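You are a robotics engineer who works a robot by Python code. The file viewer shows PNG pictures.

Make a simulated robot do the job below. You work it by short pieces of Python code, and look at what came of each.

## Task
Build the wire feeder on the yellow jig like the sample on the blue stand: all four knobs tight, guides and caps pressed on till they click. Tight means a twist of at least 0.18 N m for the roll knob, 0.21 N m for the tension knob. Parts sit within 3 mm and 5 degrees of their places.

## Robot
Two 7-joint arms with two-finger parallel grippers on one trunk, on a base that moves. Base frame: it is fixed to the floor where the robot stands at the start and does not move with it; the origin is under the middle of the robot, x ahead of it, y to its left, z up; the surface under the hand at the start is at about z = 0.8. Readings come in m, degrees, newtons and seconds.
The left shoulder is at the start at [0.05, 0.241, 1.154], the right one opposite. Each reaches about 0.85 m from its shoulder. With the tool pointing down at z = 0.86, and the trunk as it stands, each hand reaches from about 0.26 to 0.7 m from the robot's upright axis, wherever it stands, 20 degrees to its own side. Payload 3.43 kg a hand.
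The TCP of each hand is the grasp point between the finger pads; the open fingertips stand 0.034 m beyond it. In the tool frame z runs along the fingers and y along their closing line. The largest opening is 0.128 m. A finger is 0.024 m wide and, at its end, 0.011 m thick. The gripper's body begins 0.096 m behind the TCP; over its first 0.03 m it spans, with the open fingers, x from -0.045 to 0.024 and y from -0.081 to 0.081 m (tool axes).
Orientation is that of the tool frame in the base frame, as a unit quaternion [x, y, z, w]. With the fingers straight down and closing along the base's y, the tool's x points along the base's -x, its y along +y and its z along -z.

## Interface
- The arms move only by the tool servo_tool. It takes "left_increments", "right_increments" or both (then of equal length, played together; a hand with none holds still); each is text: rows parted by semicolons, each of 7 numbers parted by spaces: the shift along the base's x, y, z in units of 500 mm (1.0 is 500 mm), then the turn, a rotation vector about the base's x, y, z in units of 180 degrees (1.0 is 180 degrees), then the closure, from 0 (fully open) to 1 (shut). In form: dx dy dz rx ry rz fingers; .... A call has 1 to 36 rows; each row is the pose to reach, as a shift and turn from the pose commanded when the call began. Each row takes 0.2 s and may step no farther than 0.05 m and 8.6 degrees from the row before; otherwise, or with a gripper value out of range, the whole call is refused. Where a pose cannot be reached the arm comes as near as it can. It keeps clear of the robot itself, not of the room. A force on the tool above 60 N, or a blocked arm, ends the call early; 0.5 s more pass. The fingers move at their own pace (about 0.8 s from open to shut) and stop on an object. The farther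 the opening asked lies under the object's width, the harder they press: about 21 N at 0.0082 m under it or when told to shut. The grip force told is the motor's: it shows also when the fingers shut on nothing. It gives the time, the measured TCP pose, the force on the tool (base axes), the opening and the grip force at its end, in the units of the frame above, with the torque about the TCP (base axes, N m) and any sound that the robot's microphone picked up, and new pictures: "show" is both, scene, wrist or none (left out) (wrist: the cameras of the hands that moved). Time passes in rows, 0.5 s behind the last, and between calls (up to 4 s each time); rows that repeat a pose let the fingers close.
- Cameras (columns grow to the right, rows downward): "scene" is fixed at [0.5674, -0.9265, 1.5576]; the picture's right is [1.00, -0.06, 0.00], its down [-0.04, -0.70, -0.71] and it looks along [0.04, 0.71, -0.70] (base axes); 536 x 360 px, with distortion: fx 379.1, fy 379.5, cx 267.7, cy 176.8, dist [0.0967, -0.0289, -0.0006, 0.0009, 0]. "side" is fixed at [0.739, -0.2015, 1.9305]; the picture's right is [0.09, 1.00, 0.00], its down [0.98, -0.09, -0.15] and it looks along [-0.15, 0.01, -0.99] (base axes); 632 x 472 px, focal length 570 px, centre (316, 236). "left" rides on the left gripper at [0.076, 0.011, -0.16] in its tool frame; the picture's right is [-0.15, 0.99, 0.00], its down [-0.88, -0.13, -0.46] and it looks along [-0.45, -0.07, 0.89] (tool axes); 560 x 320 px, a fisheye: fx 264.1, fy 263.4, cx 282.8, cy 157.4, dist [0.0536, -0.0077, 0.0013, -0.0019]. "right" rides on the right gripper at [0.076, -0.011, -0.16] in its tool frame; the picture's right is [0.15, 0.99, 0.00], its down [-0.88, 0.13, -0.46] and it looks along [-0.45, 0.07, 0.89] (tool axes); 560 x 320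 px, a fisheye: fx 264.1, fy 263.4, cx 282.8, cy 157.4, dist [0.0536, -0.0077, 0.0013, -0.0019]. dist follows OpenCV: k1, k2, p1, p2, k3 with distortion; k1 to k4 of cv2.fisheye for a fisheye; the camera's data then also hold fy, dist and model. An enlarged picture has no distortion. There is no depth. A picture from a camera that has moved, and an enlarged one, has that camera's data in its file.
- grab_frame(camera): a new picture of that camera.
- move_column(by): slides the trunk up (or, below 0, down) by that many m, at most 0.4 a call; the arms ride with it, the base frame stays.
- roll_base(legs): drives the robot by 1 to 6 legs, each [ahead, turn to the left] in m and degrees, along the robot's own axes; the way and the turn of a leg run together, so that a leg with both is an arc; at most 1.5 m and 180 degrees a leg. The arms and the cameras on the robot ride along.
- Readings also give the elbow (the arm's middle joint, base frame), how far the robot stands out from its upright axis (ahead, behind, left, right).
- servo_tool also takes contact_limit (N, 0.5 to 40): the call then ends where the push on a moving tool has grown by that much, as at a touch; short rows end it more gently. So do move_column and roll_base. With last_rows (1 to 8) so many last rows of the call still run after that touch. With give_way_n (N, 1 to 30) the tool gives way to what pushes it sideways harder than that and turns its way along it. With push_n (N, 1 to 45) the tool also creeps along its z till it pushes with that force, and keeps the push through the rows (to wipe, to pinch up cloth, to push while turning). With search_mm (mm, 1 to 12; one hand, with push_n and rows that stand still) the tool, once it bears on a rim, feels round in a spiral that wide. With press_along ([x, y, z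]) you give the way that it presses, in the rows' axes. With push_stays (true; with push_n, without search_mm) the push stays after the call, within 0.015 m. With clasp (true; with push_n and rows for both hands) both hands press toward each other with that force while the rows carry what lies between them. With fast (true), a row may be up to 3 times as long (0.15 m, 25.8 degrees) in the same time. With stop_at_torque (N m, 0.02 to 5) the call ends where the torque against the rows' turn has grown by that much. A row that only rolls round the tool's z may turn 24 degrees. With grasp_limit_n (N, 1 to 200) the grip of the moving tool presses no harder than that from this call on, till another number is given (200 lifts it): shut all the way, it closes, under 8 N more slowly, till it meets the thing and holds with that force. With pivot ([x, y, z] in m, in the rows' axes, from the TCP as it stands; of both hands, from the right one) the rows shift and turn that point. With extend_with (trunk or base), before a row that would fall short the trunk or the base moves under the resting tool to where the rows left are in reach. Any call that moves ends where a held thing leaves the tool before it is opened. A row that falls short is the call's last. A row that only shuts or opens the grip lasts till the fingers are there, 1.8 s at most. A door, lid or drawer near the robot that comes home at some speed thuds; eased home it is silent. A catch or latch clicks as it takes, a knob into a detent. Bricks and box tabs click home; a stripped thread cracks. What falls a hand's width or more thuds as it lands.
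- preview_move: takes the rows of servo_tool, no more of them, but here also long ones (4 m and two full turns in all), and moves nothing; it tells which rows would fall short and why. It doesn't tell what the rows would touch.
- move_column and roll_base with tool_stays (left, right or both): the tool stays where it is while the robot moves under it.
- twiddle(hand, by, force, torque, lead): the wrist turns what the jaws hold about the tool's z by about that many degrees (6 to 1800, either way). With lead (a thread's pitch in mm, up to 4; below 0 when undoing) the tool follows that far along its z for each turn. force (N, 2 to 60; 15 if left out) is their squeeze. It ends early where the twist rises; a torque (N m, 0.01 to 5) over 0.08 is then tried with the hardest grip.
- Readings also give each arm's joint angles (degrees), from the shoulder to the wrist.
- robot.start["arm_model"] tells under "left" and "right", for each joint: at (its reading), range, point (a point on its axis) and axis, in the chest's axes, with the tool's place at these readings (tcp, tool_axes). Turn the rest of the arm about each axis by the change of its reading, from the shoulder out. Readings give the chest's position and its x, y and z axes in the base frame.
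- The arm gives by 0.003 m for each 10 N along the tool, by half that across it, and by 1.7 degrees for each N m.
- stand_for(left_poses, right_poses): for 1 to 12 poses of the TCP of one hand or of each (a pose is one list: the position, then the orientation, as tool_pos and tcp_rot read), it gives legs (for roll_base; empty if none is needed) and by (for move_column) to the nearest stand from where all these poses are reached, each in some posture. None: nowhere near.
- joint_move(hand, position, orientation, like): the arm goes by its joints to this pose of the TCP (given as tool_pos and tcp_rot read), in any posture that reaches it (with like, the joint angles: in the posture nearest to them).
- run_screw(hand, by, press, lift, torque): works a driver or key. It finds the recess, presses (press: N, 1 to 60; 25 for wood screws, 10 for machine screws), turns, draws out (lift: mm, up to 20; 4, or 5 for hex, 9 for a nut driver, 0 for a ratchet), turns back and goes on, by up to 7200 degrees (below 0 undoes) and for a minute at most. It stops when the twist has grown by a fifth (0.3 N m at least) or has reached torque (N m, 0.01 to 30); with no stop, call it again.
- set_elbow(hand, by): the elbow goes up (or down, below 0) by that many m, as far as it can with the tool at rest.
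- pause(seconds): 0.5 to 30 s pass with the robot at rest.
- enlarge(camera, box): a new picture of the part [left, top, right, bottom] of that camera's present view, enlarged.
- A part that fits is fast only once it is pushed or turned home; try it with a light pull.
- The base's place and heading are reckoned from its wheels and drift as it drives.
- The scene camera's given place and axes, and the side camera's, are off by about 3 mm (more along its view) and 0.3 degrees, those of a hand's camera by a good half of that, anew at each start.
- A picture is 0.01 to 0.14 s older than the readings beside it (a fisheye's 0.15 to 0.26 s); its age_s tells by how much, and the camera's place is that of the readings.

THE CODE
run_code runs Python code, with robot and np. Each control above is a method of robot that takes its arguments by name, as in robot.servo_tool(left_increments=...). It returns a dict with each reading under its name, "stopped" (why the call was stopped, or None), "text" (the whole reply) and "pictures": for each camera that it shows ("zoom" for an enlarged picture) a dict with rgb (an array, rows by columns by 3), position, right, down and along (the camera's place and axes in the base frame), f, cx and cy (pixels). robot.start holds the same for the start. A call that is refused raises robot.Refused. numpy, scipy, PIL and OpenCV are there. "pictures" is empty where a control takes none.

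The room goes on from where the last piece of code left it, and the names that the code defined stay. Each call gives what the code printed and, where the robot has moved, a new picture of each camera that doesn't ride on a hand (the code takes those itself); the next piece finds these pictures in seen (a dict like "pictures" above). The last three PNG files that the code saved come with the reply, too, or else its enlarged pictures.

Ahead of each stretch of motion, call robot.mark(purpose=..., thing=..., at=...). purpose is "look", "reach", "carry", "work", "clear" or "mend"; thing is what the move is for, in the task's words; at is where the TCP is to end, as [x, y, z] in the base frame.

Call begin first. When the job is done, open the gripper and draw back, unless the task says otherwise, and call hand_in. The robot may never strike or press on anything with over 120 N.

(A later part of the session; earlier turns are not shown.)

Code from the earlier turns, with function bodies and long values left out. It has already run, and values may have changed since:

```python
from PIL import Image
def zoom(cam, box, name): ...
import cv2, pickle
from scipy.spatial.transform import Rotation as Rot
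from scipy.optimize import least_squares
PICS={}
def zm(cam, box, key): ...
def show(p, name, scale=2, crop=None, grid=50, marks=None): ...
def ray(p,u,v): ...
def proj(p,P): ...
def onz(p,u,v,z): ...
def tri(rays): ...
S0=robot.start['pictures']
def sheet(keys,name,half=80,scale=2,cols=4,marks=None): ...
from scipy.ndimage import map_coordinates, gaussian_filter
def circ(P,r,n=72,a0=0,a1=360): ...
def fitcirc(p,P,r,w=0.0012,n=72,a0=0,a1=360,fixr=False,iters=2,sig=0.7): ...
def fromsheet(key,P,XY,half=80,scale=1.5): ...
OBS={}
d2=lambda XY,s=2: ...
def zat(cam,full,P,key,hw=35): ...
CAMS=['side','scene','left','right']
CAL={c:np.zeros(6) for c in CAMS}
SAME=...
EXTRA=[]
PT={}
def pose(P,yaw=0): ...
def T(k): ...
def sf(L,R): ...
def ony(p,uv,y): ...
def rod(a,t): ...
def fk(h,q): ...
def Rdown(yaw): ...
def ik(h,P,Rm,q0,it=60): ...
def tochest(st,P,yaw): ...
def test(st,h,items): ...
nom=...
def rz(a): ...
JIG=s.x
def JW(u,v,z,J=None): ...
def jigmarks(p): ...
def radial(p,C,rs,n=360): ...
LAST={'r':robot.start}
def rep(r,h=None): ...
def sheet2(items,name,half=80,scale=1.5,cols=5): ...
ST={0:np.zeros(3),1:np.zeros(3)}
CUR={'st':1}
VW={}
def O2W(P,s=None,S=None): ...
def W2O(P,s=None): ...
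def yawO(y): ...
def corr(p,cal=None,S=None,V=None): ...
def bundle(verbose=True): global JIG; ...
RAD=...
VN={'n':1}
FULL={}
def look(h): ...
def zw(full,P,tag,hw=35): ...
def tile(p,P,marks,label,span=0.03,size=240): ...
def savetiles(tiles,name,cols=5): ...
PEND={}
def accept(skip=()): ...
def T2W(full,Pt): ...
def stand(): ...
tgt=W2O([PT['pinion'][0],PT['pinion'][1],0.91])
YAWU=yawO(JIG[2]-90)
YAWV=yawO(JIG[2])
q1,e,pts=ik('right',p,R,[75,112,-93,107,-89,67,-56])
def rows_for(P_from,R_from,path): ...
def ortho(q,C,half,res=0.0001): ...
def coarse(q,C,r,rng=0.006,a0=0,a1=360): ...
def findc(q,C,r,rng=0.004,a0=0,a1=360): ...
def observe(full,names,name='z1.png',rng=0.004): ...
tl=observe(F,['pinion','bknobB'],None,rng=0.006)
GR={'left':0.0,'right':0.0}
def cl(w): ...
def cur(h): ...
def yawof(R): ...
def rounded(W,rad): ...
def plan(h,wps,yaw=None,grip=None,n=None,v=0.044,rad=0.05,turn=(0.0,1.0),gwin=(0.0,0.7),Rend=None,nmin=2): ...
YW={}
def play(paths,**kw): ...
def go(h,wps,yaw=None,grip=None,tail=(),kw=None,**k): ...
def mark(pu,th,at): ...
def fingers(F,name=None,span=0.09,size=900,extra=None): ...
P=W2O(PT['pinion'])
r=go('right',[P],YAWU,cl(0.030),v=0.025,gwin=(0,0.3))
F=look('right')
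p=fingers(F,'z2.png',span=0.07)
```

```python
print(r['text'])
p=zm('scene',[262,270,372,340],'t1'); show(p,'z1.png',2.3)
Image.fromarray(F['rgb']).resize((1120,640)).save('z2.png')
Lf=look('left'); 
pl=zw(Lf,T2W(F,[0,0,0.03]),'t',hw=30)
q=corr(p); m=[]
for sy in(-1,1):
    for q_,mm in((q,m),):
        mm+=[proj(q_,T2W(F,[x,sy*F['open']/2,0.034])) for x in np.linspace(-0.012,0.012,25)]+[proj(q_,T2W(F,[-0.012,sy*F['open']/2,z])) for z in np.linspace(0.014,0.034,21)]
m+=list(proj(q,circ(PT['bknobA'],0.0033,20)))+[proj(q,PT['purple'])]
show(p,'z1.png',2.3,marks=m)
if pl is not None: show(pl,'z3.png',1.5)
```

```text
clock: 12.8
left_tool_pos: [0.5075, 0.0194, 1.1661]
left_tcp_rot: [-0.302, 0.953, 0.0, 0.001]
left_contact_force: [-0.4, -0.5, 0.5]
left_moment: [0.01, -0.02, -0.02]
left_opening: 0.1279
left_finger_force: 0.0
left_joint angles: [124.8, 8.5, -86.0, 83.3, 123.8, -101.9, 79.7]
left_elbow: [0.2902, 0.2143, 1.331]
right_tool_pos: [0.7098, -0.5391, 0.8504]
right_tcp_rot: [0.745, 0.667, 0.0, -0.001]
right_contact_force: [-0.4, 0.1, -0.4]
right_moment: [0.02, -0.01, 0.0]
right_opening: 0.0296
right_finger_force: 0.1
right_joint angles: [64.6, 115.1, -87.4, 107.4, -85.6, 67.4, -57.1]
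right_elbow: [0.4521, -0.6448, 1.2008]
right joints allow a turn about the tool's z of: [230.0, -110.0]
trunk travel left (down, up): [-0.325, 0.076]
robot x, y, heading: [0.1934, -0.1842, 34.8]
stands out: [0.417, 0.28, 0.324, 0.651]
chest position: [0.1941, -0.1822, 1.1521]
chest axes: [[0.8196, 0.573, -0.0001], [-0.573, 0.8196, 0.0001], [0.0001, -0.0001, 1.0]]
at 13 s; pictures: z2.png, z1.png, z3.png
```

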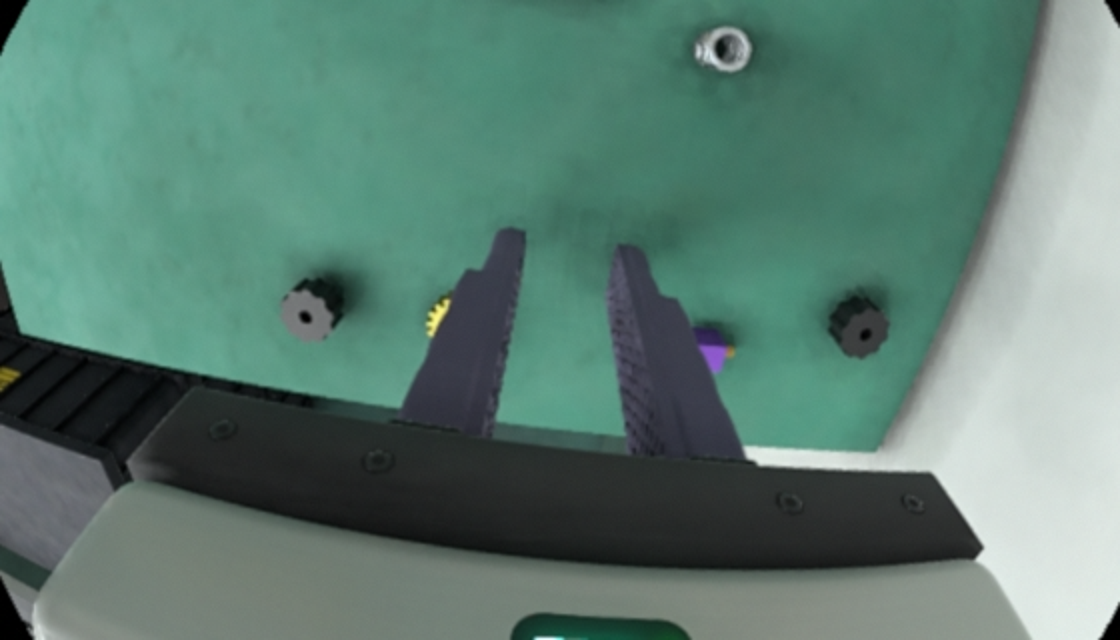

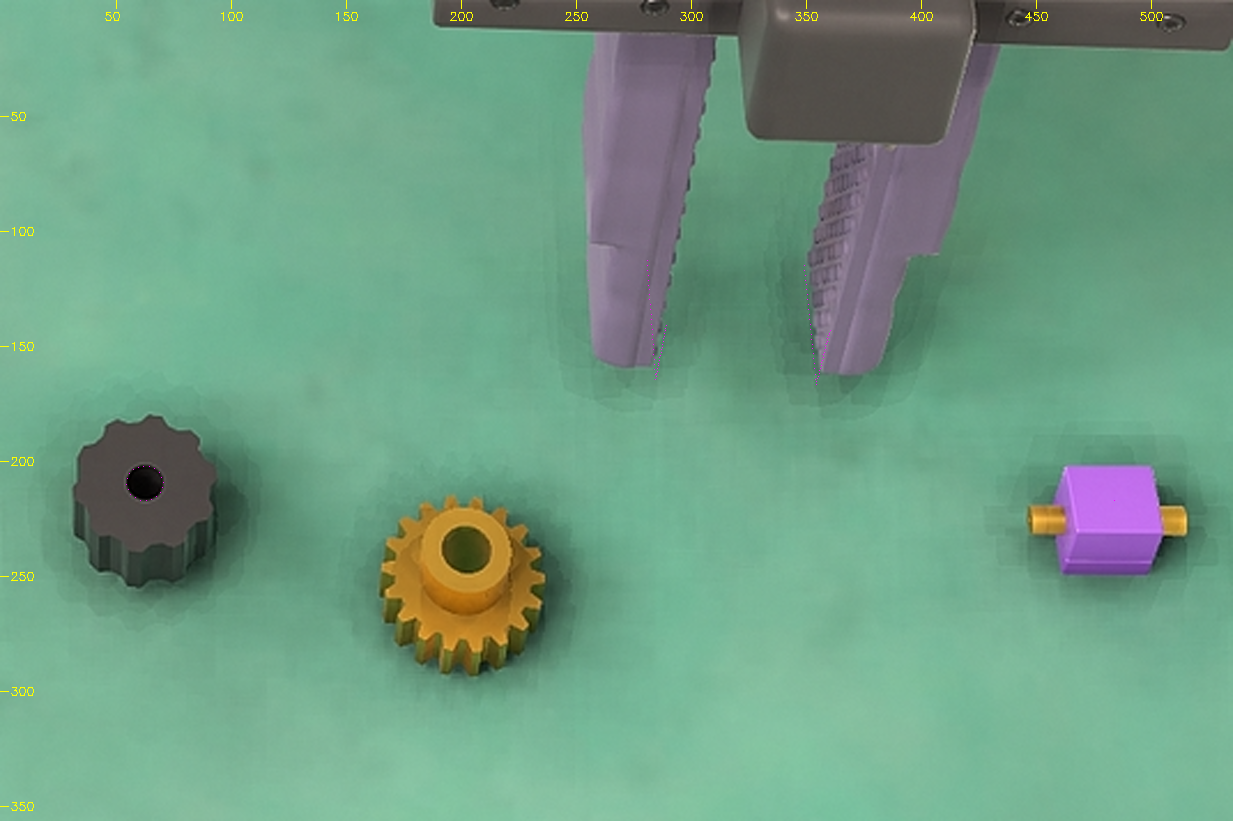

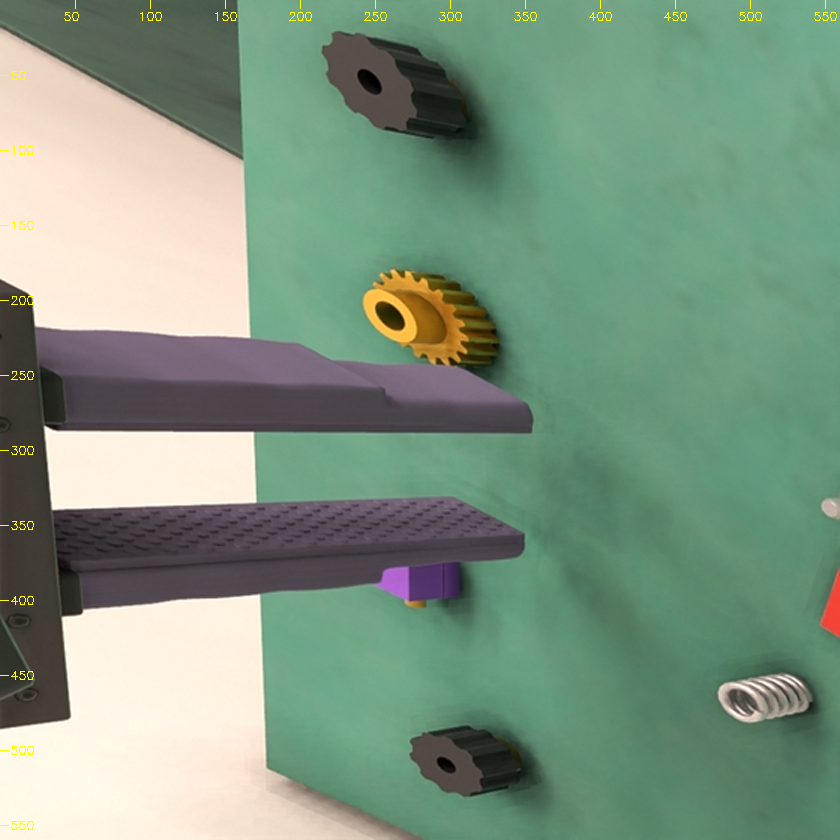

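```python
OBS['pinion0']=OBS['pinion']; PT['pinion0']=PT['pinion'].copy(); OBS['pinion']=[]
q=corr(PICS['t1']); PT['pinion']=onz(q,*d2((466,549),2.3),PT['pinion0'][2]); print(PT['pinion'])
def fixed(cam):
    p=dict(S0[cam]); p['cam']=cam; return p
cnt={'n':0}
_zw=zw
def zw(full,P,tag,hw=35):
    if full['cam'] in('side','scene'): cnt['n']+=1; tag=tag+'_%d'%cnt['n']
    return _zw(full,P,tag,hw)
Lf['view']='l1'
tl=observe(fixed('scene'),['pinion','bknobA','bknobB'],None); accept(skip=('bknobA','bknobB'))
Lf['view']='v006l'
tl+=observe(Lf,['pinion','bknobA','bknobB','studR','motor','gearA'],None); accept()
tl+=observe(F,['bknobA','bknobB'],None); accept()
savetiles(tl,'z1.png',6)
s=bundle(); print(PT['pinion'],W2O(PT['pinion']))
for k,p in PICS.items():
    if 'tcp' in p and k.endswith(('bknobB','f1')): print(k,np.round(p['Rt'].T@(p['position']-p['tcp'])*1e3,1),np.round(p['Rt'].T@p['along'],4),np.round(p['Rt'].T@p['right'],4))
```

```text
[ 0.6585 -0.5752  0.8212]
pinion d [-0.02 -0.19] r 4.41 rms 0.012 ok
bknobA d [0.05 0.04] r 3.31 rms 0.008 ok
bknobB d [0.15 0.1 ] r 3.31 rms 0.008 ok
pinion d [-0.46  3.75] r 4.43 rms 0.011 ok
bknobA d [-0.1  -1.61] r 3.24 rms 0.016 ok
bknobB d [ 0.5  -1.38] r 3.24 rms 0.013 ok
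studR d [-0.02  0.25] r 2.98 rms 0.010 ok
motor d [-0.5   0.42] r 2.98 rms 0.012 ok
gearA d [-0.36 -0.46] r 5.35 rms 0.013 ok
bknobA d [2.85 0.05] r 3.25 rms 0.010 ok
bknobB d [-0.17  0.84] r 3.26 rms 0.012 ok
side [-0.14  1.08 -0.34] [0.156 0.024 0.051]
scene [-0.21  1.2  -0.1 ] [ 0.218 -0.043 -0.124]
left [ 0.35  2.16 -1.74] [-0.244 -0.199 -0.084]
right [-0.92  0.33  4.85] [ 0.152  0.02  -0.203]
stand 1 [-3.29  3.94] 1.15
rms mm 0.191 worst [(('white', 'r0_white'), [-1.25, -0.39]), (('green', 'sc_green'), [-0.16, -1.0]), (('white', 'sc_white'), [0.87, -0.4]), (('white', 'l0_white'), [-0.0, -0.96])]
jig [ 0.5331 -0.0941 -4.8647] gear top z 0.8097 P-G 135.79 views {'r1': [-0.1, 0.2, -0.7], 'v004r': [0.3, -0.2, -0.3], 'v005r': [-0.4, 0.1, 0.5], 'v006l': [0.2, -0.5, -0.4]}
[ 0.6607 -0.5751  0.8152] [ 0.6544 -0.5813  0.8152]
r1_bknobB [  75.6  -12.  -159.9] [-0.4499  0.0662  0.8906] [ 0.1454  0.9894 -0.0001]
r1_f1 [  75.6  -12.  -159.9] [-0.4499  0.0662  0.8906] [ 0.1454  0.9894 -0.0001]
l1_f1 [  77.2   10.5 -160.3] [-0.4497 -0.0679  0.8906] [-0.147   0.9891  0.0013]
v004r_bknobB [  75.5  -11.5 -161.1] [-0.4487  0.0683  0.8912] [ 0.1478  0.9889 -0.0014]
v006l_bknobB [  76.9   10.4 -160.4] [-0.4483 -0.0676  0.8914] [-0.1507  0.9886 -0.0008]
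v005r_bknobB [  76.4  -10.  -161.6] [-0.452   0.0655  0.8896] [0.1453 0.9893 0.0012]
at 13 s; pictures: z1.png
```

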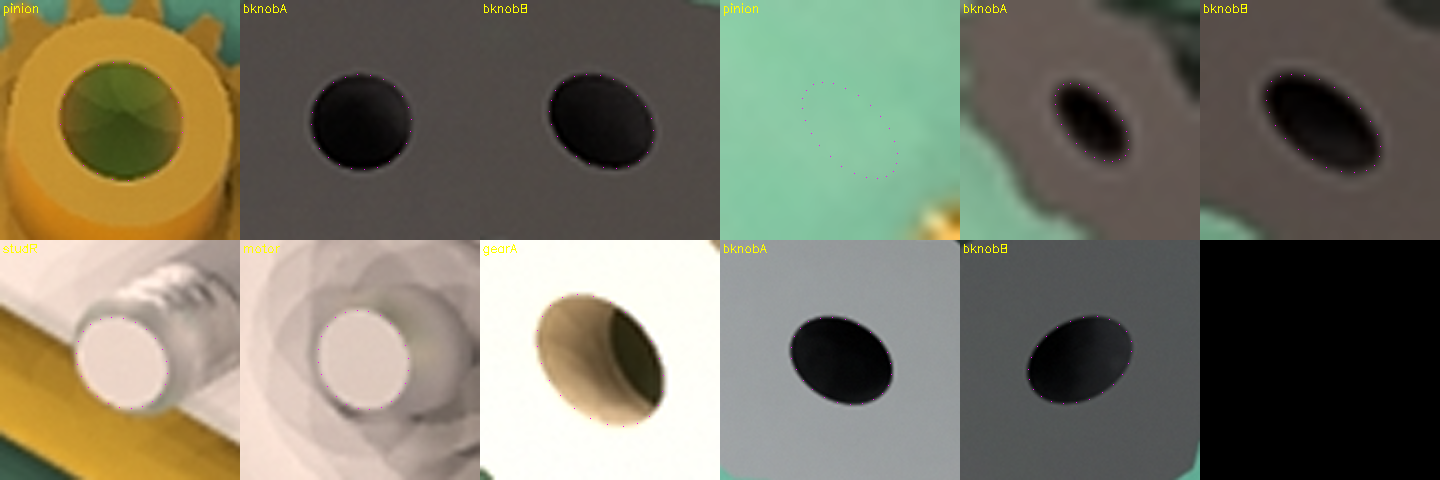

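```python
OBS['pinion']=OBS['pinion'][:1]
print(pl['key'],pl['view'],pl['f'],pl['cx'],pl['cy'])
Pp,e=tri([ray(corr(PICS['t1']),*d2((466,549),2.3)),ray(corr(pl),*d2((390,316),1.5))]); print(Pp,e)
print(tri([ray(corr(PICS['t1']),*d2((145,482),2.3)),ray(corr(pl),*d2((369,81),1.5))]),PT['bknobA'])
Lg=look('left'); p=zw(Lg,Pp,'t',hw=30); show(p,'z1.png',1.5,marks=proj(corr(p),circ(Pp,0.0044,20)))
p=zw(F,Pp,'t',hw=50); show(p,'z2.png',1.5,marks=proj(corr(p),circ(Pp-[0,0,0.0095],0.0147,90)))
p=zm('scene',[262,270,372,340],'t2'); show(p,'z3.png',2.3,marks=proj(corr(p),circ(Pp,0.0044,20)))
print(robot.grab_frame(camera='scene')['text'])
```

```text
v006l_t v006l 828.1 1392.4 720.6
[ 0.6709 -0.5699  0.8114] [0.010052478871207571, 0.010052478871207495]
(array([ 0.6037, -0.5612,  0.8197]), [2.1403718890114628e-05, 2.1403718890209207e-05]) [ 0.6036 -0.5613  0.8195]
taken
at 13 s; pictures: z1.png, z2.png, z3.png
```

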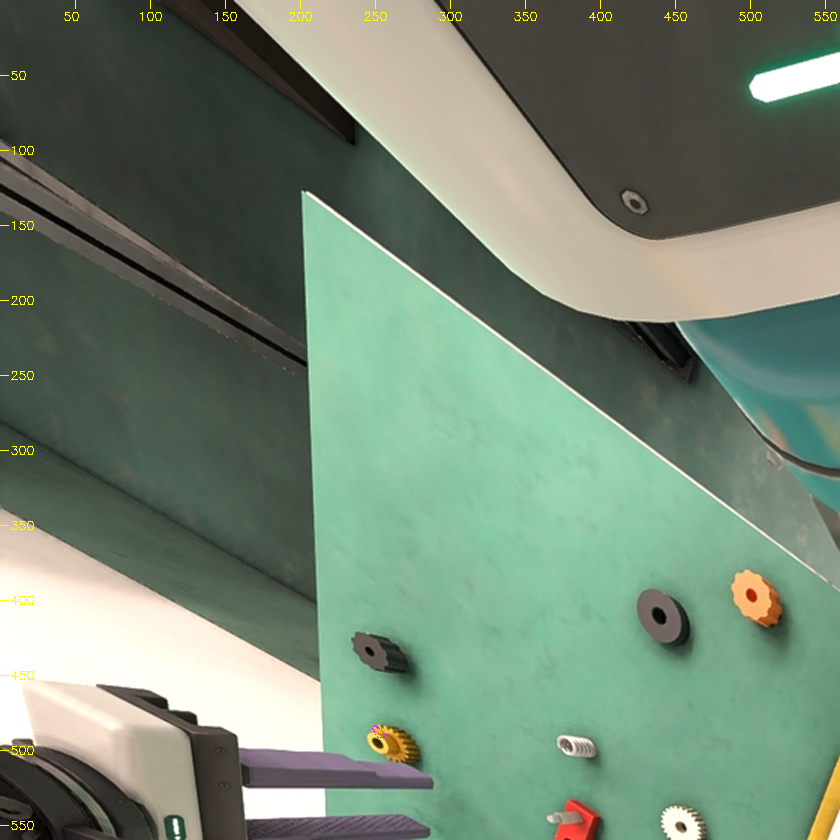

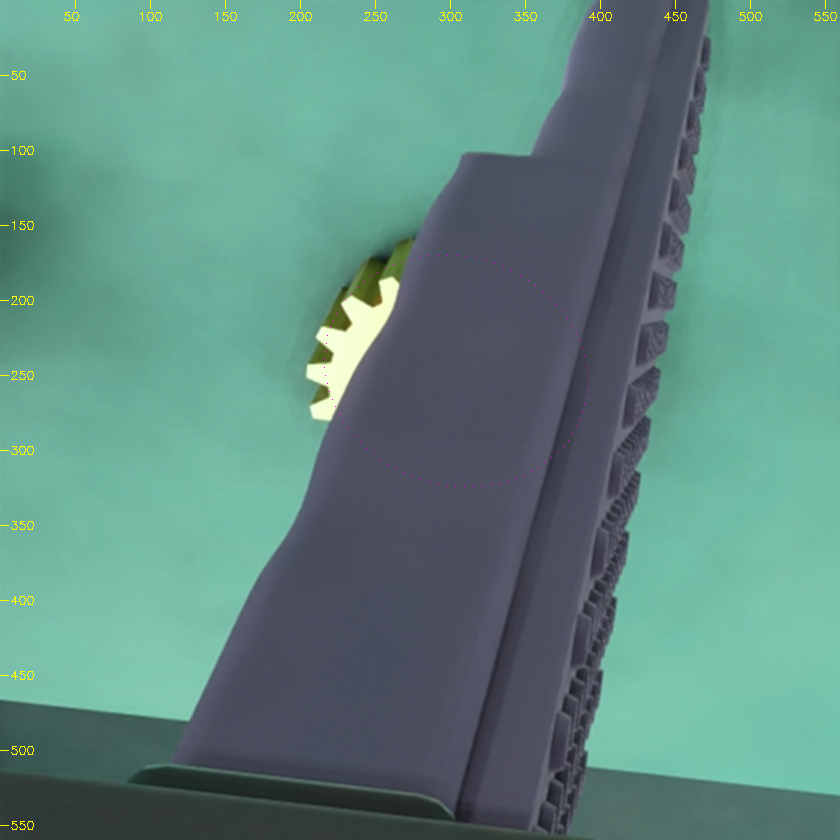

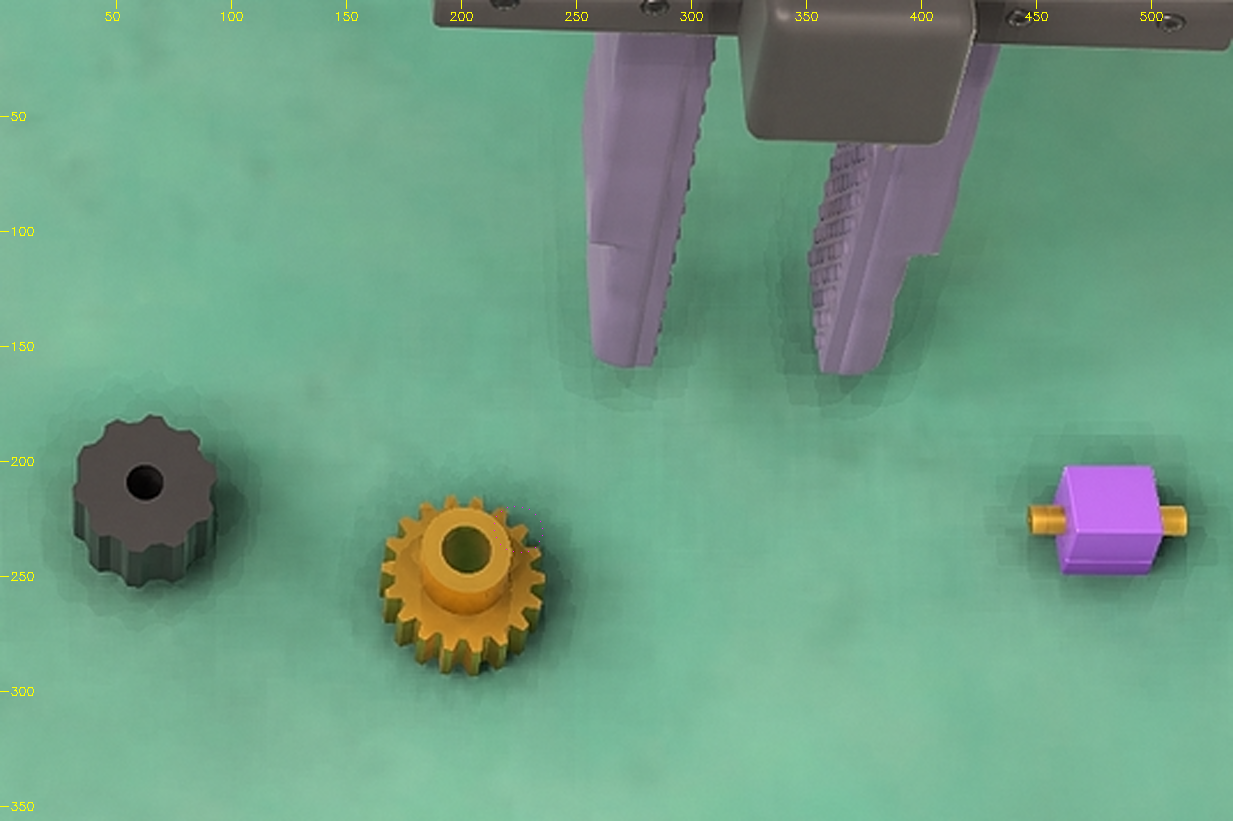

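```python
print('left, older picture:',onz(corr(pl),*d2((390,316),1.5),0.8195),pl['age_s'],' scene:',onz(corr(PICS['t1']),*d2((466,549),2.3),0.8195),PICS['t1']['age_s'])
r=rep(robot.pause(seconds=0.6),'right')
def contrast(q,C,r):
    a=proj(q,circ(C,r-0.0003,48)); b=proj(q,circ(C,r+0.0003,48)); im=gaussian_filter(q['rgb'].astype(float),(1,1,0))
    g=lambda uv: np.array([map_coordinates(im[:,:,c],[uv[:,1],uv[:,0]],order=1) for c in range(3)])
    return float(np.mean(np.linalg.norm(g(a)-g(b),axis=0)))
def observe(full,names,name='z1.png',rng=0.004):
    tiles=[]; PEND.clear()
    for k in names:
        p=zw(full,PT[k],k,hw=45 if RAD[k]>0.01 else 35)
        if p is None: continue
        q=corr(p)
        try: C,r,rms=findc(q,PT[k],RAD[k],rng)
        except Exception as e: print(k,'no fit',e); continue
        ct=contrast(q,C,r); ok=rms<0.05 and abs(r-RAD[k])<0.00025 and ct>10
        print(k,'d',np.round((C-PT[k])[:2]*1e3,2),'r %.2f rms %.3f ct %.0f'%(r*1e3,rms,ct),'ok' if ok else 'BAD')
        if ok: PEND[k]=(p['key'],proj(q,C))
        tiles.append(tile(p,C,proj(q,circ(C,r,24 if r<0.01 else 60)),k+('' if ok else ' BAD'),span=max(4*r,0.016) if r<0.01 else 0.045))
    if tiles and name: savetiles(tiles,name)
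    return tiles
p=zm('scene',[262,270,372,340],'t2'); show(p,'z3.png',2)
F=look('right'); fingers(F,'z2.png',span=0.07)
```

```text
left, older picture: [ 0.6777 -0.5614  0.8195] 0.206  scene: [ 0.6601 -0.577   0.8195] 0.046
r t=13.4 pos [ 0.7099 -0.539   0.8507] yaw -96.3 tilt [0.09 0.08] F [0.3, 0.0, -1.0] M [0.01, 0.02, 0.0] open 0.0296 grip 0.0 q [ 65 115 -87 108 -86  67 -57]
at 13 s; pictures: scene, side, z3.png, z2.png
```

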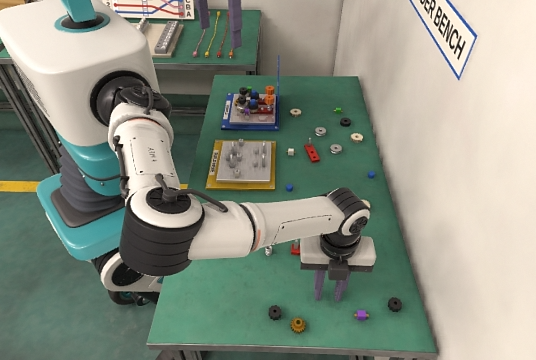

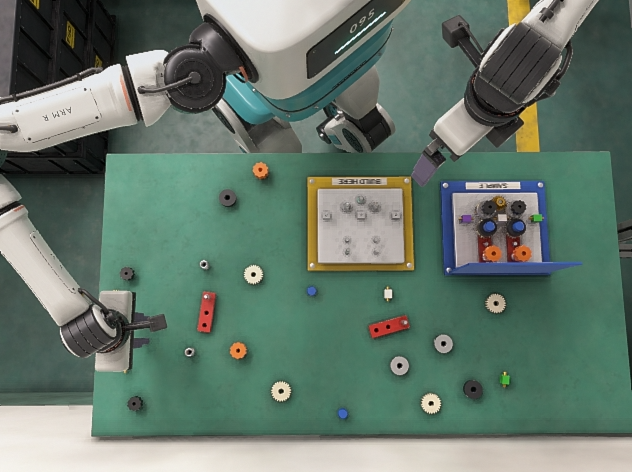

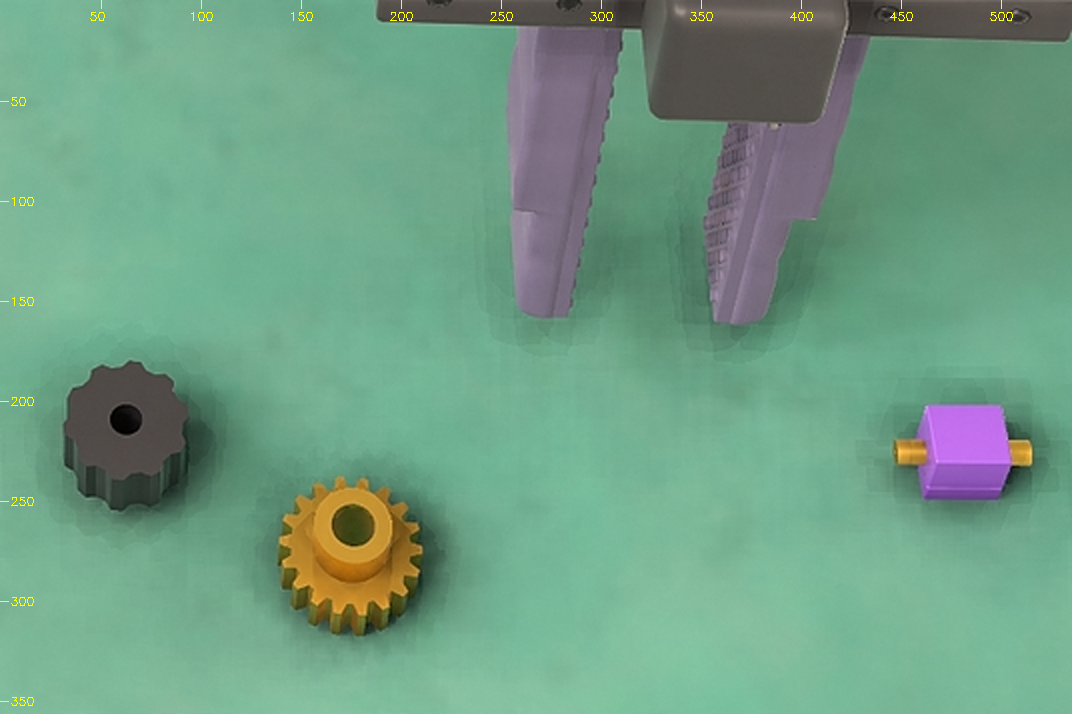

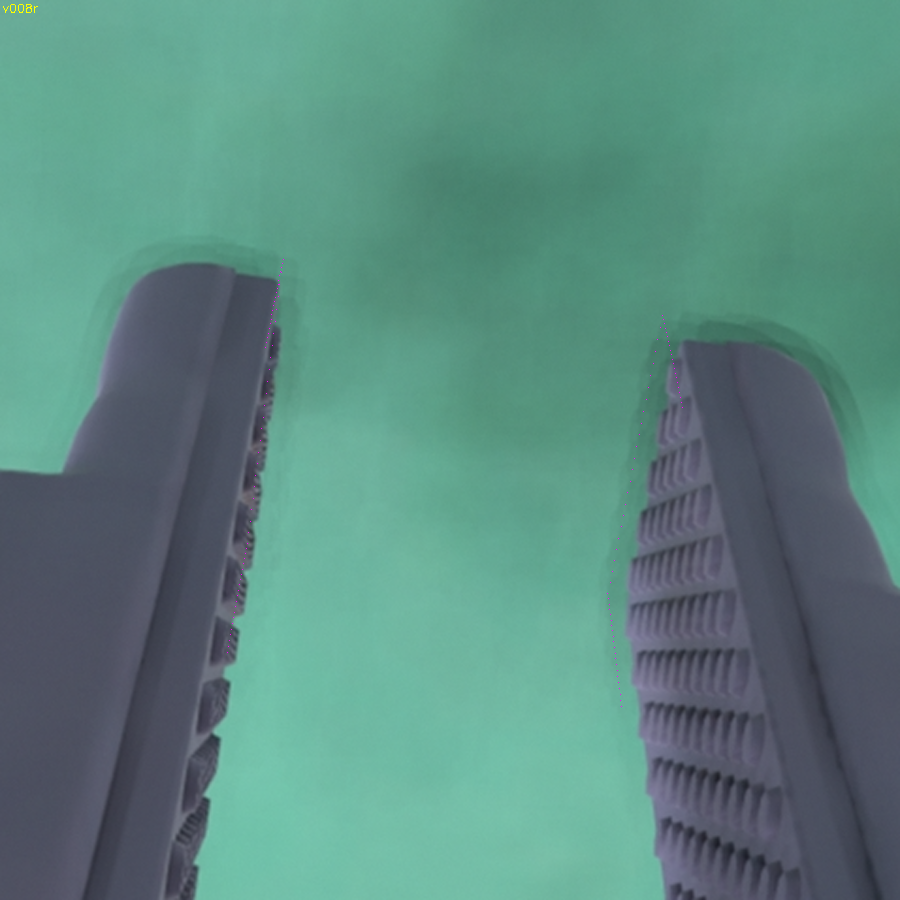

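```python
for k in('v005r_tips','v008r_tips','r1_f1','v004r_pinion','l1_f1','v006l_t','v007l_t'):
    p=PICS[k]; print(k,p['position'],p['along'],p['right'],p['tcp'],p['age_s'])
PT['pinion']=onz(corr(PICS['t2']),*d2((352,524),2),0.8195); OBS['pinion']=[]; print(PT['pinion'])
tl=observe(fixed('scene'),['pinion'],None); accept()
Lf=look('left'); print(Lf['position'],Lf['along'],Lf['tcp'])
tl+=observe(Lf,['pinion','bknobA','studR','gearA'],None); accept()
for k in('bknobA','bknobB'): OBS[k]=[o for o in OBS[k] if not o[0].startswith('v005r')]
tl+=observe(F,['bknobA','bknobB'],None); accept()
savetiles(tl,'z1.png',4); s=bundle(); print(PT['pinion'],W2O(PT['pinion']))
```

```text
v005r_tips [ 0.7085 -0.4623  1.0121] [ 0.0141 -0.4551 -0.8903] [ 0.9993  0.0355 -0.0025] [ 0.7098 -0.5391  0.8504] 0.18
v008r_tips [ 0.7083 -0.4622  1.0124] [ 0.0156 -0.4555 -0.89  ] [ 0.9993  0.0361 -0.0011] [ 0.7099 -0.539   0.8507] 0.179
r1_f1 [ 0.6589 -0.2771  1.3181] [ 0.3311  0.3128 -0.8902] [-0.6841  0.7294  0.0019] [ 0.714  -0.2238  1.1583] 0.179
v004r_pinion [ 0.7044 -0.4626  1.0705] [ 0.0204 -0.4545 -0.8906] [ 0.9989  0.0451 -0.0001] [ 0.7078 -0.5391  0.9095] 0.205
l1_f1 [ 0.4382 -0.0168  1.3261] [ 0.4071  0.2034 -0.8905] [-0.4456  0.8952  0.0007] [0.5074 0.0191 1.1658] 0.205
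v006l_t [ 0.4383 -0.0165  1.3263] [ 0.4071  0.2035 -0.8905] [-0.4462  0.8949  0.0005] [0.5075 0.0194 1.1661] 0.206
v007l_t [ 0.4383 -0.0165  1.3263] [ 0.4071  0.2035 -0.8905] [-0.4462  0.8949  0.0005] [0.5075 0.0194 1.1661] 0.206
[ 0.648  -0.5862  0.8195]
pinion d [ 0.2  -0.25] r 4.43 rms 0.007 ct 84 ok
[ 0.4381 -0.0165  1.3261] [ 0.407   0.2036 -0.8905] [0.5073 0.0194 1.1658]
pinion d [-0.5   1.01] r 4.36 rms 0.012 ct 44 ok
bknobA d [-0.44 -0.06] r 3.23 rms 0.016 ct 24 ok
studR d [-0.37  0.49] r 2.98 rms 0.012 ct 90 ok
gearA d [-0.59  0.39] r 5.38 rms 0.008 ct 115 ok
bknobA d [-0.63 -0.83] r 3.32 rms 0.015 ct 232 ok
bknobB d [ 1.46 -0.93] r 3.35 rms 0.006 ct 93 ok
side [-0.64  0.01  1.73] [0.162 0.004 0.048]
scene [-1.33  0.1   1.58] [ 0.209 -0.039 -0.133]
left [-0.95  2.35 -1.83] [-0.259 -0.222 -0.086]
right [-0.96  0.2   4.55] [ 0.148  0.012 -0.219]
stand 1 [-4.53  3.61] 1.177
rms mm 0.187 worst [(('white', 'r0_white'), [-1.25, -0.38]), (('green', 'sc_green'), [-0.17, -1.02]), (('white', 'sc_white'), [0.87, -0.42]), (('white', 'l0_white'), [-0.0, -0.93])]
jig [ 0.5323 -0.0952 -4.8565] gear top z 0.8119 P-G 135.28 views {'v004r': [0.3, -0.2, 0.0], 'v006l': [0.1, -0.3, -0.4], 'v008r': [-0.4, 0.2, -0.1], 'v009l': [0.1, -0.3, -0.1]}
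[ 0.6471 -0.5855  0.8211] [ 0.6416 -0.5911  0.8211]
at 13 s; pictures: z1.png
```

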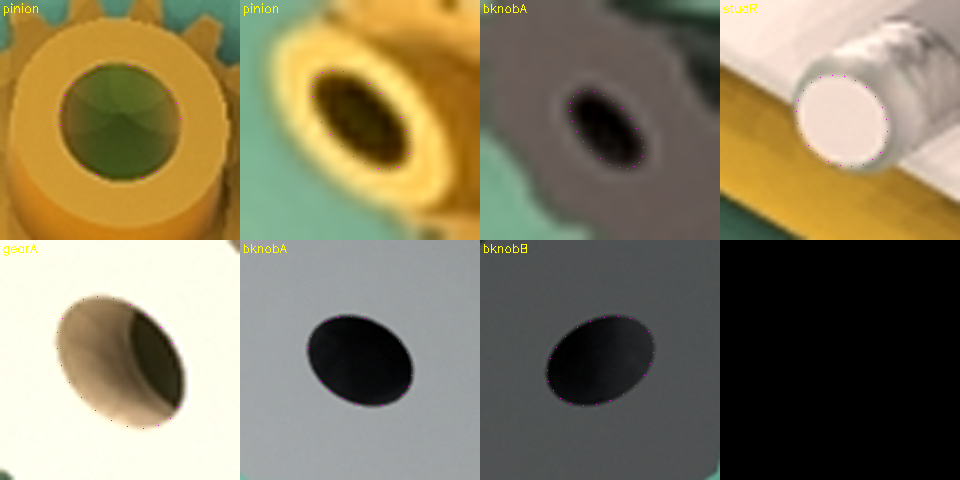

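```python
tl=[]; CR={}
for key,sy,xs in(('r1_f-1',-1,(1,-1)),('r1_f1',1,(1,-1)),('v008r_tips',-1,(1,)),('v008r_tips',1,(1,)),('l1_f-1',-1,(1,-1)),('l1_f1',1,(1,-1))):
    p=PICS[key]
    for sx in xs:
        u,v=proj(corr(p),T2W(p,[sx*0.012,sy*p['open']/2,0.034])); u=int(u);v=int(v)
        im=cv2.resize(p['rgb'][v-25:v+25,u-25:u+25],None,fx=5,fy=5,interpolation=cv2.INTER_CUBIC)
        cv2.putText(im,f'{key} {sy} {sx}',(2,12),0,0.4,(255,255,0),1); CR[len(tl)]=(key,sy,sx,u-25,v-25); tl.append(im)
savetiles(tl,'z1.png',5)
```

```text
at 13 s; pictures: z1.png
```

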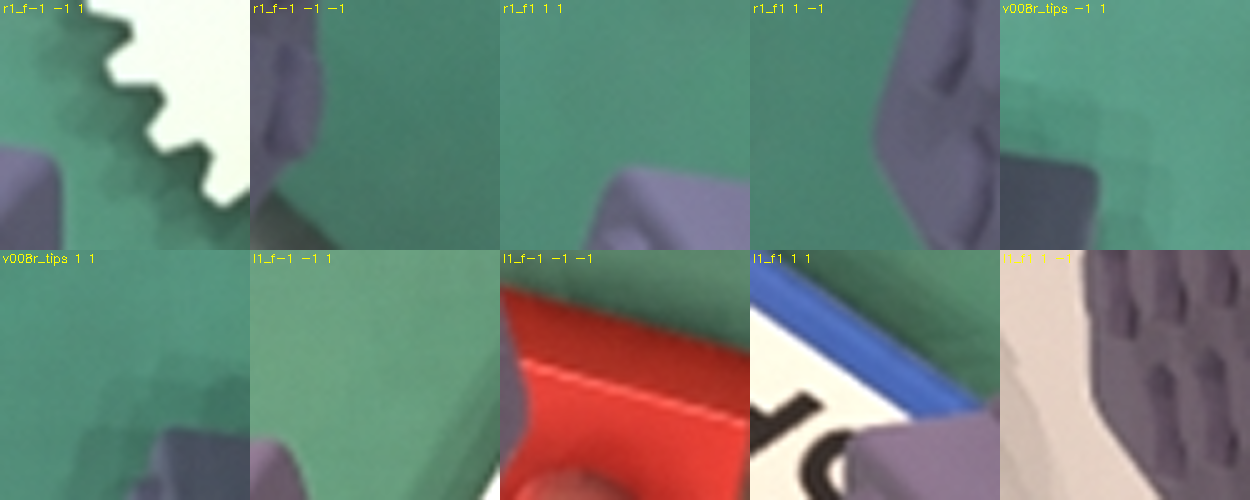

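```python
clk={0:(62,153),2:(618,166),3:(871,140),4:(1102,167),5:(161,426),6:(288,440),7:(532,428),8:(843,436),9:(1094,403)}
FO={'right':[],'left':[]}
for i,XY in clk.items():
    key,sy,sx,u0,v0=CR[i]; p=PICS[key]; uv=np.array([u0,v0])+d2((XY[0]%250,XY[1]%250),5)
    FO[p['cam']].append((sx,sy,p['open'],(uv[0]-p['cx'])/p['f'],(uv[1]-p['cy'])/p['f']))
MNT={}
for h,sg in(('right',-1),('left',1)):
    al=np.array([-0.45,-sg*0.0675,0.8905]); al/=np.linalg.norm(al); rt=np.array([-sg*0.1483,0.9889,0]); rt-=al*(rt@al); rt/=np.linalg.norm(rt)
    MNT[h]=(np.array([0.076,sg*0.011,-0.16]),np.array([rt,np.cross(al,rt),al]).T)
def fres(h,c,e,w):
    t,R=MNT[h]; t2=t+R@c[:3]; R2=R@Rot.from_rotvec(c[3:]).as_matrix(); r=[]
    for sx,sy,op,x,y in FO[h]:
        d=R2.T@(np.array([sx*w/2,sy*(op/2+e),0.034])-t2); r+=[(d[0]/d[2]-x)*d[2],(d[1]/d[2]-y)*d[2]]
    return np.array(r)
def f(x):
    return np.r_[fres('right',x[:6],x[12],x[13])/1e-4,fres('left',x[6:12],x[12],x[13])/1e-4,(x[3:6]-CAL['right'][3:])/0.001,(x[9:12]-CAL['left'][3:])/0.001]
s=least_squares(f,np.r_[np.zeros(12),0.0006,0.024],x_scale=1e-3)
print('right',s.x[:3]*1e3,np.degrees(s.x[3:6]),'\nleft',s.x[6:9]*1e3,np.degrees(s.x[9:12]),s.x[12:]*1e3); print(np.round(s.fun,1))
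print(CAL['right'][:3]*1e3,CAL['left'][:3]*1e3)
```

```text
right [-1.0076 -0.3484  4.9923] [ 0.143   0.0011 -0.1924] 
left [ 0.1026  0.7109 -2.7518] [-0.2518 -0.2112 -0.1117] [ 0.785  23.3697]
[-0.2 -0.2 -0.5 -0.2 -0.1  0.8  0.4  0.   0.4 -0.4 -0.5  1.8  0.4 -1.5  0.2 -0.8 -0.2  0.5 -0.1 -0.2  0.5  0.1  0.2 -0.4]
[-0.9613  0.1976  4.5453] [-0.9455  2.3537 -1.8276]
at 13 s; pictures: none, as the robot has not moved
```

```python
import inspect
FCAL={'right':s.x[:6].copy(),'left':s.x[6:12].copy()}
def bundle(verbose=True):
    names=[k for k in OBS if OBS[k]]; keys=sorted({a for k in names for a,_ in OBS[k]})
    views=sorted({PICS[a]['view'] for a in keys if PICS[a].get('view')}); sts=[s for s in ST if s]
    X0=[PT[k] if k in PT else tri([ray(corr(PICS[a]),*b) for a,b in OBS[k]])[0] for k in names]
    x0=np.r_[np.concatenate([CAL[c] for c in CAMS]),np.ravel([ST[s] for s in sts]),np.ravel([VW.get(v,np.zeros(6)) for v in views]),np.ravel(X0)]
    n1=24+3*len(sts); n2=n1+6*len(views); grp={}; rows=[]
    for i,k in enumerate(names):
        for a,uv in OBS[k]:
            p=PICS[a]; g=p.get('view') or p['cam']; grp.setdefault(g,p)
            rows.append((i,g,(uv[0]-p['cx'])/p['f'],(uv[1]-p['cy'])/p['f'],k,a))
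    gl=list(grp); I=np.array([r[0] for r in rows]); G=np.array([gl.index(r[1]) for r in rows]); XY=np.array([r[2:4] for r in rows])
    def un(x): return {c:x[6*i:6*i+6] for i,c in enumerate(CAMS)},{0:np.zeros(3),**{s:x[24+3*i:27+3*i] for i,s in enumerate(sts)}},{v:x[n1+6*i:n1+6*i+6] for i,v in enumerate(views)},x[n2:].reshape(-1,3)
    cache={}
    def f(x,det=False):
        cal,S,V,Xa=un(x); X=dict(zip(names,Xa)); Cs=[]
        for g in gl:
            p=grp[g]; key=(g,cal[p['cam']].tobytes(),S[p.get('st',0)].tobytes(),V[g].tobytes() if g in V else 0)
            if key not in cache: q=corr(p,cal,S,V); cache[key]=np.array([q['position'],q['right'],q['down'],q['along']])
            Cs.append(cache[key])
        C=np.array(Cs)[G]; d=Xa[I]-C[:,0]; c=np.einsum('nij,nj->ni',C[:,1:],d)
        e=(c[:,:2]/c[:,2:]-XY)*(c[:,2]**2/np.linalg.norm(d,axis=1))[:,None]
        if det: return {(r[4],r[5]):ee*1e3 for r,ee in zip(rows,e)}
        r=list(e.ravel()/0.0002)
        for c in CAMS:
            s=np.array((0.003,0.003,0.005,0.005) if c in('side','scene') else (0.002,0.002,0.004,0.003))
            r+=list(cal[c][:3]/s[:3])+list(cal[c][3:]/s[3])
            if c in FO:
                key=(c,cal[c].tobytes())
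                if key not in cache: cache[key]=list(fres(c,cal[c],0.000785,0.02337)/0.0003)
                r+=cache[key]
        for s in sts: r+=list(S[s]/[0.05,0.05,0.1])
        for v in views: r+=list(V[v][:3]/0.0004)+list(V[v][3:]/0.001)
        for g in SAME:
            g=[k for k in g if k in X]
            if g: z=np.array([X[k][2] for k in g]); r+=list((z-z.mean())/0.0002)
        for k,ax,val,sg in EXTRA: r.append((X[k]-val)@np.array(ax)/sg)
        return np.array(r)
    s=least_squares(f,x0,x_scale=1e-3,loss='soft_l1',f_scale=2,max_nfev=15)
    cal,S,V,Xa=un(s.x); CAL.update(cal); ST.update(S); VW.update(V); PT.update(dict(zip(names,Xa)))
    D=f(s.x,True)
    global JIG,YAWU,YAWV
    JIG=least_squares(lambda x:np.concatenate([(rz(x[2])[:2,:2]@nom[k]+x[:2]-PT[k][:2]) for k in nom])*1e3,[0.53,-0.094,-5]).x
    YAWU=yawO(JIG[2]-90); YAWV=yawO(JIG[2])
    if verbose:
        for c in CAMS[2:]: print(c,np.round(CAL[c][:3]*1e3,2),np.round(np.degrees(CAL[c][3:]),3))
        for t in sts: print('stand',t,np.round(ST[t][:2]*1e3,2),round(np.degrees(ST[t][2]),3))
        print('rms mm %.3f'%np.sqrt(np.mean(np.array(list(D.values()))**2)),'worst',[(k,np.round(v,2).tolist()) for k,v in sorted(D.items(),key=lambda t:-np.linalg.norm(t[1]))[:2]])
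        print('jig',JIG,'gear top z %.4f'%PT['gearD'][2],'motor z %.4f'%PT['motor'][2],'P-G %.2f'%(np.linalg.norm(PT['pinP']-PT['pinG'])*1e3),'views',{v:np.round(VW[v][:3]*1e3,1).tolist() for v in views[-3:]})
    return s
OBS['white']=[o for o in OBS['white'] if o[0][:2] in('sd','sc')]
SAME.append(['pinion','pinion0'])
s=bundle()
def camtcp(F):
    t,R=MNT[F['cam']]; Rc=np.array([F['right'],F['down'],F['along']]).T; U,_,Vt=np.linalg.svd(Rc); Rt=U@Vt@R.T
    return np.array(F['position'])-Rt@t,Rt
def look(h):
    r=robot.grab_frame(camera=h); p=dict(r['pictures'][h]); VN['n']+=1
    p['cam']=h; p['st']=CUR['st']; p['view']='v%03d%s'%(VN['n'],h[0]); rr=LAST['r']
    p['tcp'],p['Rt']=camtcp(p); p['open']=rr[h+'_opening']; p['read']=np.array(rr[h+'_tool_pos'])
    print(p['view'],'tcp by camera',p['tcp'],'minus reading',np.round((p['tcp']-p['read'])*1e3,1),'yaw %.2f'%yawof(p['Rt']),'tilt',np.round(np.degrees(p['Rt'][:2,2]),2))
    FULL[h]=p; return p
P=W2O(PT['pinion']); Pc=cur('right')[0]; zt=PT['gearD'][2]+0.034+0.0035
mark('mend','brass pinion',[P[0],P[1],zt])
path=plan('right',[[Pc[0],Pc[1],0.872],[P[0],P[1],0.872],[P[0],P[1],zt]],YAWU,v=0.022,rad=0.015)
print(len(path)); r=play({'right':path+[path[-1]]})
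F=look('right'); observe(F,['pinion','bknobA'],'z1.png'); p=fingers(F,'z2.png',span=0.06,size=700)
```

```text
left [-0.32  0.64 -2.57] [-0.289 -0.114 -0.161]
right [-1.19 -0.35  5.16] [ 0.14   0.077 -0.293]
stand 1 [-3.46  4.66] 1.156
rms mm 0.158 worst [(('s_capR', 'r0_sample'), [0.71, 0.49]), (('s_capR', 'sc_sample'), [-0.18, 0.69])]
jig [ 0.532  -0.0939 -4.7658] gear top z 0.8104 motor z 0.8470 P-G 135.60 views {'v006l': [0.2, -0.3, -0.3], 'v008r': [-0.4, 0.1, -0.4], 'v009l': [0.2, -0.3, -0.1]}
10
r t=15.8 pos [ 0.6414 -0.591   0.8482] yaw -95.8 tilt [ 0.16 -0.01] F [-0.1, 0.1, 0.3] M [-0.03, 0.0, -0.01] open 0.0296 grip 0.0 q [ 66 129 -95 114 -85  62 -67]
  | right joints allow a turn about the tool's z of: [240.0, -100.0]
v010r tcp by camera [ 0.6424 -0.5909  0.8484] minus reading [1.  0.1 0.2] yaw -95.92 tilt [ 0.14 -0.14]
pinion d [1.33 0.65] r 4.41 rms 0.010 ct 234 ok
bknobA d [1.54 0.4 ] r 3.31 rms 0.009 ct 155 ok
at 16 s; pictures: scene, side, z1.png, z2.png
```

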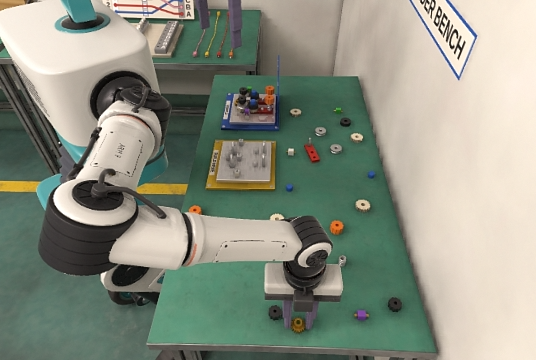

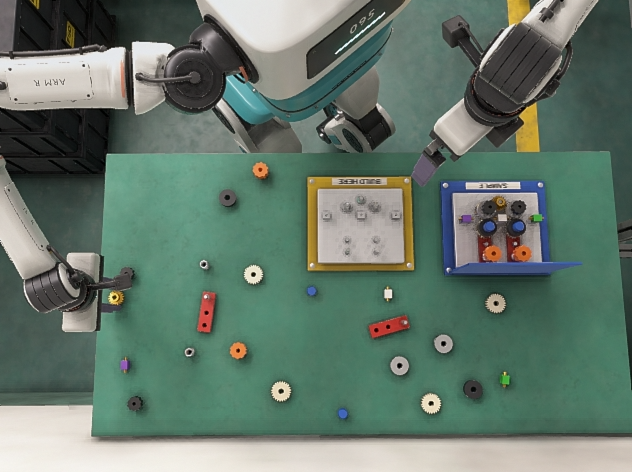

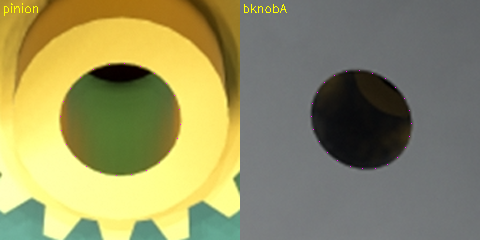

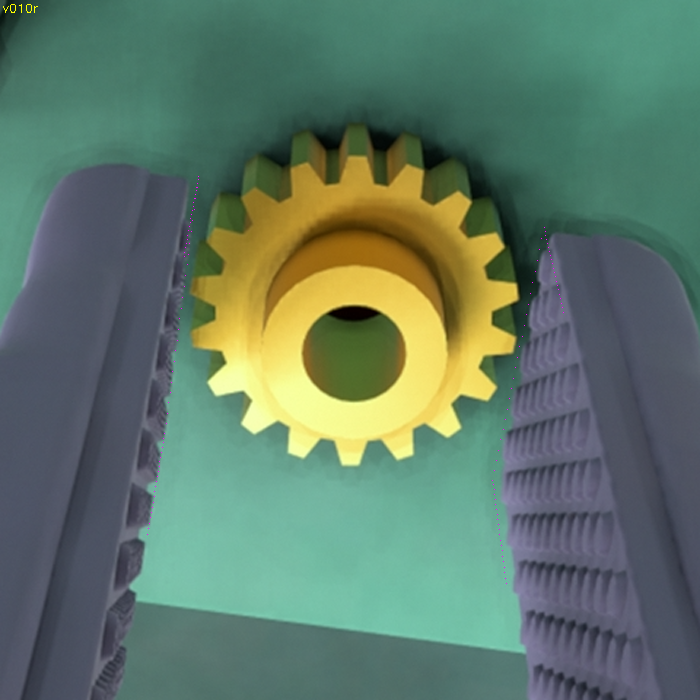

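```python
def W2T(F,P): return (W2O(P,F['st'])-F['tcp'])@F['Rt']
Cp=onz(corr(PICS[PEND['pinion'][0]]),*PEND['pinion'][1],PT['pinion'][2]); accept(); print('pinion in tool frame',W2T(F,Cp)*1e3)
def step(h,rows,**kw):
    """rows: (dx,dy,dz,dyaw,closure) relative to the commanded pose"""
    txt='; '.join('%.6f %.6f %.6f 0 0 %.6f %.4f'%(a[0]/0.5,a[1]/0.5,a[2]/0.5,a[3]/180,GR[h] if a[4] is None else a[4]) for a in rows)
    r=robot.servo_tool(**{h+'_increments':txt},**kw)
    if rows[-1][4] is not None: GR[h]=rows[-1][4]
    return rep(r,h)
d=W2O(Cp)-F['tcp']
r=step('right',[(d[0],d[1],-0.002,0,None),(d[0],d[1],-0.002,0,1.0)])
F=look('right'); observe(F,['pinion'],'z1.png'); Cp=onz(corr(PICS[PEND['pinion'][0]]),*PEND['pinion'][1],PT['pinion'][2]); HELD=W2T(F,Cp); print(HELD*1e3)
```

```text
pinion in tool frame [ 0.0531  0.3504 29.0253]
r t=16.7 pos [ 0.6421 -0.5915  0.8481] yaw -95.8 tilt [ 0.16 -0.01] F [0.6, 0.4, 0.2] M [-0.02, -0.02, 0.04] open 0.0141 grip 21.1 q [ 65 129 -95 114 -85  62 -67]
  | right joints allow a turn about the tool's z of: [240.0, -100.0]
v011r tcp by camera [ 0.6427 -0.5924  0.8469] minus reading [ 0.6 -0.9 -1.2] yaw -95.85 tilt [ 0.13 -0.09]
pinion d [ 1.29 -0.93] r 4.42 rms 0.010 ct 140 ok
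[-0.1295  0.025  27.5591]
at 17 s; pictures: scene, side, z1.png
```

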